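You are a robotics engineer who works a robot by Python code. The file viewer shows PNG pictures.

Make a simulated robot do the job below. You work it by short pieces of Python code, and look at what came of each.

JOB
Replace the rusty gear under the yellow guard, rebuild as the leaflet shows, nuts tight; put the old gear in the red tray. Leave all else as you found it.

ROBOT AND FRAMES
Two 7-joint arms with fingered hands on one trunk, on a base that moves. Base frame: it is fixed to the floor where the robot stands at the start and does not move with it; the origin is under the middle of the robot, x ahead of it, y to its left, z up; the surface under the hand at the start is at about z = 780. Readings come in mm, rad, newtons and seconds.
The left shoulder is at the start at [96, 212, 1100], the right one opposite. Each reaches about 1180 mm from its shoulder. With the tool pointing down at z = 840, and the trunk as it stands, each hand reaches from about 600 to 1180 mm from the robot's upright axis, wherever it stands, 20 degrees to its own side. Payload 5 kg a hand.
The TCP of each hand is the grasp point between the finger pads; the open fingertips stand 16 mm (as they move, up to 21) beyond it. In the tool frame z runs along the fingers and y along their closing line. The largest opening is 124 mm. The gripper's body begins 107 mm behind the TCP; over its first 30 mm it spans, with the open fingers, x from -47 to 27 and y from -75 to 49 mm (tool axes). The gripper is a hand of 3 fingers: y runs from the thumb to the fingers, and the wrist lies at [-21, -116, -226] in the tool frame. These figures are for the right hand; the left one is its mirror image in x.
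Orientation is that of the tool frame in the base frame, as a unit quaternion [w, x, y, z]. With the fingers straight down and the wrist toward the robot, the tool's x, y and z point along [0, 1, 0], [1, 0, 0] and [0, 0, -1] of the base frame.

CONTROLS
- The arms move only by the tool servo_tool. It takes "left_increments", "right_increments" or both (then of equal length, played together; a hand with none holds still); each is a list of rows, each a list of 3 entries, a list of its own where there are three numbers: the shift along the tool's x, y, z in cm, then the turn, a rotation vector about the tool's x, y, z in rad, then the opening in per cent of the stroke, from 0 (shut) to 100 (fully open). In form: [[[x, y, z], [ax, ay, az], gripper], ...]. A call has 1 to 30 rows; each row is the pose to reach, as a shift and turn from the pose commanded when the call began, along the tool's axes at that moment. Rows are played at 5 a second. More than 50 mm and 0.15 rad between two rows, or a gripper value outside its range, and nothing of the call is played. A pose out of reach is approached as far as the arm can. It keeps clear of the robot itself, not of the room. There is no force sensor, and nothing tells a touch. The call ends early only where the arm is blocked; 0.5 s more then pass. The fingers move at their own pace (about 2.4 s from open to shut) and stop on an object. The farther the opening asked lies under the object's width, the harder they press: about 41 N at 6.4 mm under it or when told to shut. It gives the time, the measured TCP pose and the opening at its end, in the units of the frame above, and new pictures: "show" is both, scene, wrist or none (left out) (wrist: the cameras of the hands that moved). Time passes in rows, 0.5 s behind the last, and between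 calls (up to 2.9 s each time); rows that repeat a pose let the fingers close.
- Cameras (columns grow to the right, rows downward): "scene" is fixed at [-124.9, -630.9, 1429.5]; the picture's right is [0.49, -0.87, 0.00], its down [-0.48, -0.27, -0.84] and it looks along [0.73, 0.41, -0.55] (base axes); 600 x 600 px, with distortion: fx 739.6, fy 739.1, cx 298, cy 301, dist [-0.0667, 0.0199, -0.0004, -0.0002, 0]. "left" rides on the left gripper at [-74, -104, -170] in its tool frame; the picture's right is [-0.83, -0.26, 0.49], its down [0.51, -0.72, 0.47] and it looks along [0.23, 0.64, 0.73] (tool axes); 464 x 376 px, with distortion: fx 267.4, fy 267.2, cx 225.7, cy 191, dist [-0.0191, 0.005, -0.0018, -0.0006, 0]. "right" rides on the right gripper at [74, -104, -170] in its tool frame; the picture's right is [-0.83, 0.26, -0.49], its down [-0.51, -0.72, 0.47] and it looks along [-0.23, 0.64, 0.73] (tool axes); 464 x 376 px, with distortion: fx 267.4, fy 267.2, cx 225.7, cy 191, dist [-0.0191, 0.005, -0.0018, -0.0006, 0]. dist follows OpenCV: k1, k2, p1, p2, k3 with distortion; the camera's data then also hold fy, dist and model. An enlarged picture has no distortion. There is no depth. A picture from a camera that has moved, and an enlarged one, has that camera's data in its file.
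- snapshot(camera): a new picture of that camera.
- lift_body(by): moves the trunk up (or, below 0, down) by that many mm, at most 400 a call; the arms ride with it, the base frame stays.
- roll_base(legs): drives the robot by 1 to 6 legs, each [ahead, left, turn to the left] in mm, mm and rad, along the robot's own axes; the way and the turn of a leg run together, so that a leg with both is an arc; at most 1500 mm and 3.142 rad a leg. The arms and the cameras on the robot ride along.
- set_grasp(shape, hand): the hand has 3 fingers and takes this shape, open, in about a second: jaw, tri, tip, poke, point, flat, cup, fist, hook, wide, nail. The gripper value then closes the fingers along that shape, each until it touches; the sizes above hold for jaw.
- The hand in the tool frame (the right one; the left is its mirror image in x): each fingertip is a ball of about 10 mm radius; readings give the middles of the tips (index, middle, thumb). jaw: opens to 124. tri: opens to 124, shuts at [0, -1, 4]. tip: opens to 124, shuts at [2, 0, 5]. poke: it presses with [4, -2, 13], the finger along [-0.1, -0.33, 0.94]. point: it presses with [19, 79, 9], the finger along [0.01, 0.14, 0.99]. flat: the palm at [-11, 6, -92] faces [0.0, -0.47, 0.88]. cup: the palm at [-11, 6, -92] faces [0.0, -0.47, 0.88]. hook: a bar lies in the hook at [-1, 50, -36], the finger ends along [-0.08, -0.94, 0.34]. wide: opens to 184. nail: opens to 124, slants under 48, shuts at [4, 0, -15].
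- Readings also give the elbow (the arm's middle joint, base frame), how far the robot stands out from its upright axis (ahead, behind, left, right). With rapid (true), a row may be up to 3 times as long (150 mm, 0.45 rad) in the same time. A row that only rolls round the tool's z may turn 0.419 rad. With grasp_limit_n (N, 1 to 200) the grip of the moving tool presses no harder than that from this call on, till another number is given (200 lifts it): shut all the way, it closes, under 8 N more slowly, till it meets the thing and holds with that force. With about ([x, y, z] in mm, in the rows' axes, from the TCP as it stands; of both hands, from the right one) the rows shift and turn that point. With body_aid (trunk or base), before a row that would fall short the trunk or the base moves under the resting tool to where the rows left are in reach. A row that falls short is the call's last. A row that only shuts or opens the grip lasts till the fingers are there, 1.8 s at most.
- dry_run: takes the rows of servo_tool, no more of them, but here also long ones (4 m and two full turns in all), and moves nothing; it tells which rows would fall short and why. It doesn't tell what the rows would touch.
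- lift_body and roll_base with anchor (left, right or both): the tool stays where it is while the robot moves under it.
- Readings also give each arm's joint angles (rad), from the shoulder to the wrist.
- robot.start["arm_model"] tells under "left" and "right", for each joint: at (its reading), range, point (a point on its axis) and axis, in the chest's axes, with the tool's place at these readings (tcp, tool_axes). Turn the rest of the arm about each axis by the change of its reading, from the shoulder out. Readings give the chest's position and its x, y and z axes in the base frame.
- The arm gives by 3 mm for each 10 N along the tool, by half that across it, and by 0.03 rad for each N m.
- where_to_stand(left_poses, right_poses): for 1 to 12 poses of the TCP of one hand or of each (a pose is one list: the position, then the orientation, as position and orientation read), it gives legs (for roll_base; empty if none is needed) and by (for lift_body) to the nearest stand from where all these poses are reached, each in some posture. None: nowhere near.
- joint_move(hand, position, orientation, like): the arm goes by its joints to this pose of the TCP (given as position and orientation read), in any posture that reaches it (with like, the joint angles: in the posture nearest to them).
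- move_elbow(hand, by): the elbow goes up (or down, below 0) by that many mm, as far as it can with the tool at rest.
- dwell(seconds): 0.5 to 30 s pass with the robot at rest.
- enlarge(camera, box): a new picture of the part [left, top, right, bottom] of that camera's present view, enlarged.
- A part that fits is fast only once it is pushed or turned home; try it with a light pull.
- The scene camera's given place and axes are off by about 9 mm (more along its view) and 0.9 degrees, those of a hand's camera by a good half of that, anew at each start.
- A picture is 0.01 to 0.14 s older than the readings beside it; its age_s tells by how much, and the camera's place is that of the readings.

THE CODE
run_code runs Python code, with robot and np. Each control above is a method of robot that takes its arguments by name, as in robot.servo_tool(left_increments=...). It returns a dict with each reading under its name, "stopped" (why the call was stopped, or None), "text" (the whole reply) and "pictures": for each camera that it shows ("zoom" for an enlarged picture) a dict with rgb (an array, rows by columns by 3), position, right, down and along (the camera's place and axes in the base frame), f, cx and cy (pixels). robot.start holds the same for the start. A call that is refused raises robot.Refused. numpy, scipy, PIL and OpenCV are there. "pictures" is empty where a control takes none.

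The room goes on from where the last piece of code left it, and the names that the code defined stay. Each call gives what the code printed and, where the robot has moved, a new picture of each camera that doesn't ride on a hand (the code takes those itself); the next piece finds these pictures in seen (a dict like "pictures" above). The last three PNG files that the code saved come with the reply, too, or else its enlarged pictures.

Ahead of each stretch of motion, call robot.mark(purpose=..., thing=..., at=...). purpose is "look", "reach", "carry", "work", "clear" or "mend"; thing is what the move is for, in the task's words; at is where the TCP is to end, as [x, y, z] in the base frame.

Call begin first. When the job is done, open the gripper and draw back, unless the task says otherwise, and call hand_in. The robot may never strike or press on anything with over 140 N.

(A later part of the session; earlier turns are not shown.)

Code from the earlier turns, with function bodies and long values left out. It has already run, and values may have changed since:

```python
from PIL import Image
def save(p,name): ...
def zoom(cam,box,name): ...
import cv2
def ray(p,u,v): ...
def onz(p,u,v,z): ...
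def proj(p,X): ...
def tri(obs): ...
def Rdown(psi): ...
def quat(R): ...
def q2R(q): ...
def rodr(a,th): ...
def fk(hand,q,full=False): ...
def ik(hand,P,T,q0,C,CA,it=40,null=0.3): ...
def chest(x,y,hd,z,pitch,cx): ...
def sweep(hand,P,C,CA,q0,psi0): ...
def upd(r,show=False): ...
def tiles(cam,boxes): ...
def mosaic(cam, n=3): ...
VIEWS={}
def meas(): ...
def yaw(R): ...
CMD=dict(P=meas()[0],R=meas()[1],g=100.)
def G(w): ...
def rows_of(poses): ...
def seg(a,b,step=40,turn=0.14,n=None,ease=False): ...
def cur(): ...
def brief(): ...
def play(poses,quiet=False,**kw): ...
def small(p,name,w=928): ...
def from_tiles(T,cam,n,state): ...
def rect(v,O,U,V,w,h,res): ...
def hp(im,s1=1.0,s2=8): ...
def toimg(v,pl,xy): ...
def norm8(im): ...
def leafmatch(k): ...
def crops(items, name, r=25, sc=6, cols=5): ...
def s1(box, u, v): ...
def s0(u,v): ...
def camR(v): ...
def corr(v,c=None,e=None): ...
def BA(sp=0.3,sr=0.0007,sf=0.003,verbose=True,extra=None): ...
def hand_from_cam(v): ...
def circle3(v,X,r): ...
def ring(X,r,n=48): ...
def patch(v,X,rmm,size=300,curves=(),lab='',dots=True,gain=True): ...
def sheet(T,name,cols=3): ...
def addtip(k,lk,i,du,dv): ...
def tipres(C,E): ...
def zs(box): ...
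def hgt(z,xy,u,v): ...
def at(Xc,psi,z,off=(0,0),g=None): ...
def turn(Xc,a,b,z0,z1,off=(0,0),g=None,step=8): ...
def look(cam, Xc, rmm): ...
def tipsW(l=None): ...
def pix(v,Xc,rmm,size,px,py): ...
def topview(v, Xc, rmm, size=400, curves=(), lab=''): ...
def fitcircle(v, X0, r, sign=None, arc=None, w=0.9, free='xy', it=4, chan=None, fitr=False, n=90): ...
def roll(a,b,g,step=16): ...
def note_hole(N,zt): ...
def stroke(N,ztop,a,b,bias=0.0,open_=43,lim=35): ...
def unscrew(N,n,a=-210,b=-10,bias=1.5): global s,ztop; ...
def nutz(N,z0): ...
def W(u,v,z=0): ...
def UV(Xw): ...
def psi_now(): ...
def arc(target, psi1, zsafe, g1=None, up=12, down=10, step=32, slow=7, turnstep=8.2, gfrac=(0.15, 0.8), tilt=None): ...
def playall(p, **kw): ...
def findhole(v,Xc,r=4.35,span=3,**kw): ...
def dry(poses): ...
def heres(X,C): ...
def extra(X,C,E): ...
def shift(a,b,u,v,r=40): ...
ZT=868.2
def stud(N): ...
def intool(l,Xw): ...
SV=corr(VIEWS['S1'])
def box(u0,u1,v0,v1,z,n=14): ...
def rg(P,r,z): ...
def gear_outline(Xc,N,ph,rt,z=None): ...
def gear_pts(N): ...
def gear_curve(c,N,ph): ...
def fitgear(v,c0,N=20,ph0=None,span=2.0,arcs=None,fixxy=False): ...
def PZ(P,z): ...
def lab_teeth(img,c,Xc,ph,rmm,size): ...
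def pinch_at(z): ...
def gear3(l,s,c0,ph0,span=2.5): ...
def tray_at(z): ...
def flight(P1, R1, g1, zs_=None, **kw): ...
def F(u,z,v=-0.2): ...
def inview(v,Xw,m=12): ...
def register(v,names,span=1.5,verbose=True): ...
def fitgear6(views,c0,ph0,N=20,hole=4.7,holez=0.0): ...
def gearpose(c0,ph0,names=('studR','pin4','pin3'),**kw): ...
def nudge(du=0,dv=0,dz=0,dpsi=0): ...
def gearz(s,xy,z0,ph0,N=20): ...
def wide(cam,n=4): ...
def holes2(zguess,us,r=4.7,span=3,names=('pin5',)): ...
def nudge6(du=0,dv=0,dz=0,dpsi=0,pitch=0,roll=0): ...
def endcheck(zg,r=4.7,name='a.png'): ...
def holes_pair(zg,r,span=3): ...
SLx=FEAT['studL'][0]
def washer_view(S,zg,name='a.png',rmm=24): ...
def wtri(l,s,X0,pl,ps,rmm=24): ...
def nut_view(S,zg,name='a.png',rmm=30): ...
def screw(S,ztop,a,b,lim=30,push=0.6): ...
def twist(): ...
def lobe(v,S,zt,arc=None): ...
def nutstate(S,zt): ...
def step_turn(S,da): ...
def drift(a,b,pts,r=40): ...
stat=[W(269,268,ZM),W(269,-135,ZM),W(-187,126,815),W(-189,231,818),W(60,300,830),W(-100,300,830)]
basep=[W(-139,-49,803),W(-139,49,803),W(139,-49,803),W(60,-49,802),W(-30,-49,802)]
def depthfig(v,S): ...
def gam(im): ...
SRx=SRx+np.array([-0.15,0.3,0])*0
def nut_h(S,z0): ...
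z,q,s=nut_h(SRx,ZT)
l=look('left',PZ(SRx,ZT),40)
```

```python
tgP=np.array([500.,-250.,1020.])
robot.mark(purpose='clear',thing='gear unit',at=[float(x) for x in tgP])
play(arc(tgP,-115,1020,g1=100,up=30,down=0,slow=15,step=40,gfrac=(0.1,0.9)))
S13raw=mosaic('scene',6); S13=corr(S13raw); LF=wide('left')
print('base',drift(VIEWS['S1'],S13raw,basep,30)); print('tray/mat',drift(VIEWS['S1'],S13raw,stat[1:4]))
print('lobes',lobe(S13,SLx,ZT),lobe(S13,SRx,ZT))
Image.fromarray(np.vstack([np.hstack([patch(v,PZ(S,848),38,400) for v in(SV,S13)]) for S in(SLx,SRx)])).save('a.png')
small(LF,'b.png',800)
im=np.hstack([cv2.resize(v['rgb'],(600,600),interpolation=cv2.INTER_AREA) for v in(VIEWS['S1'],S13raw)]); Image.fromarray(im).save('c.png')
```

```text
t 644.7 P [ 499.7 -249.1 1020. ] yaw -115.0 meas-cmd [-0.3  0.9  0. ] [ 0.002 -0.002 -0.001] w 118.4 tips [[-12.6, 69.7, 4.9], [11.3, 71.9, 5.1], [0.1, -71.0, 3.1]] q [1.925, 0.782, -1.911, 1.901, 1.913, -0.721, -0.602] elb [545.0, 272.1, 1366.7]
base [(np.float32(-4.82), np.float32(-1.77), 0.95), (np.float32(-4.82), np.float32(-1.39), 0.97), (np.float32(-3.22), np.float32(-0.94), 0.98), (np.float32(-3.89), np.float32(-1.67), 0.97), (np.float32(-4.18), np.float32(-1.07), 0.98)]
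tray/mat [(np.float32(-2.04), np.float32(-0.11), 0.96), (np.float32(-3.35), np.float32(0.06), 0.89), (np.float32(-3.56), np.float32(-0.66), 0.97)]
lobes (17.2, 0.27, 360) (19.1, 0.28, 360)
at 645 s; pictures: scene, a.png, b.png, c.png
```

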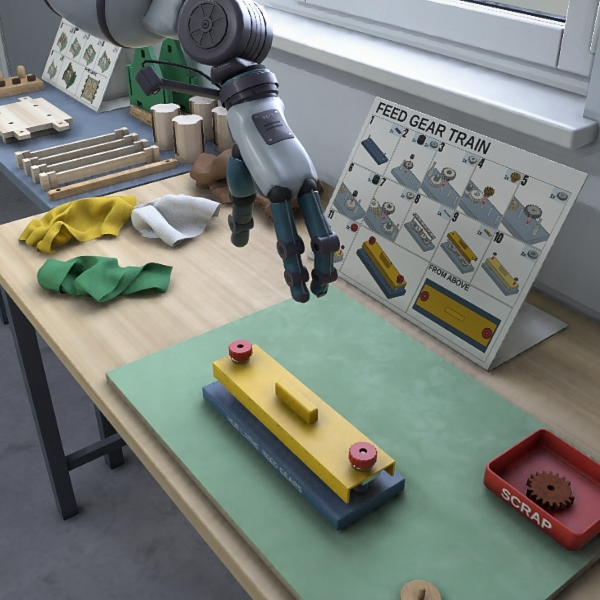

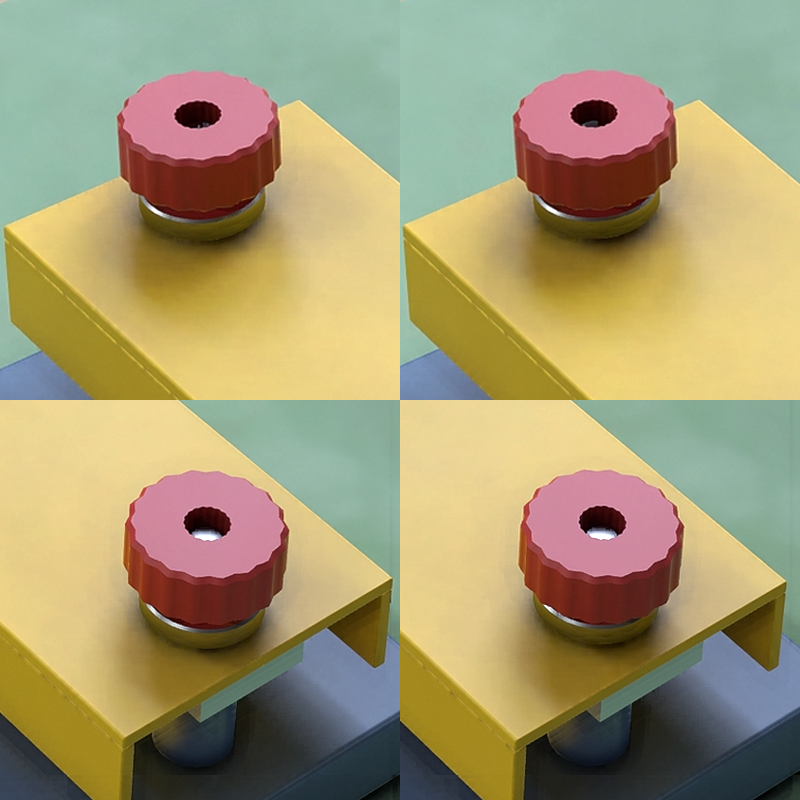

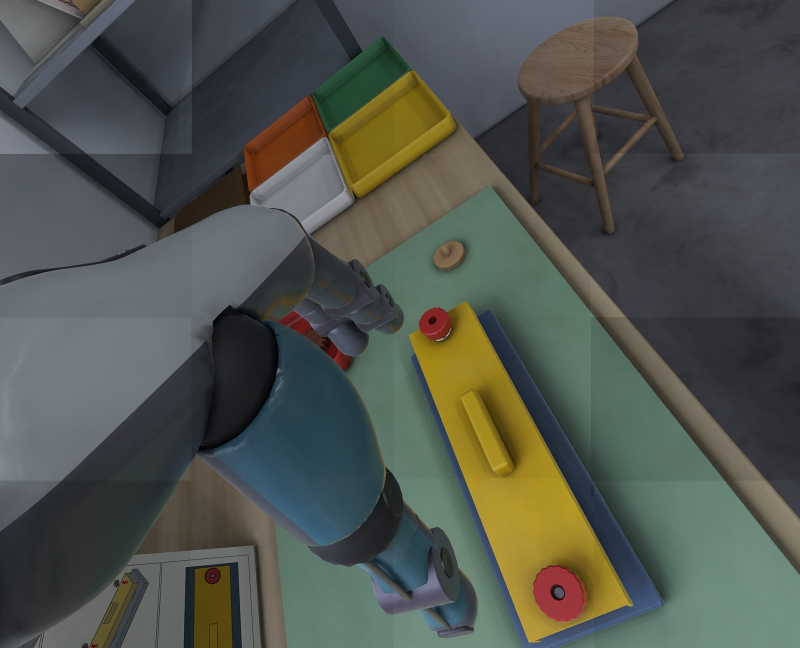

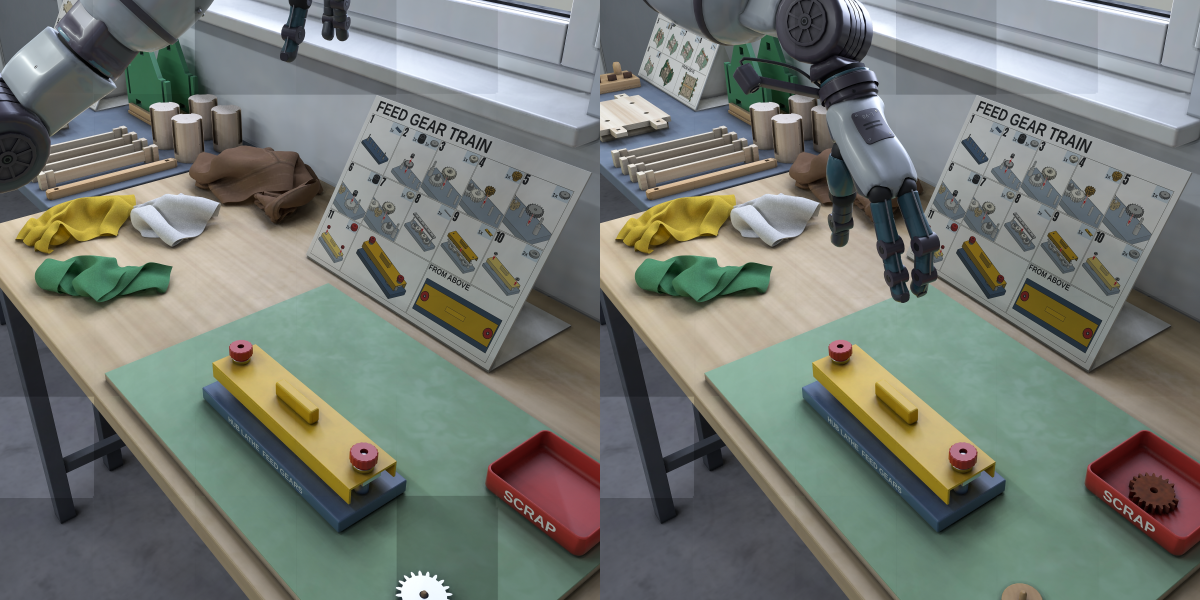

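Request:
hand_in()

```text
Handed in.
```

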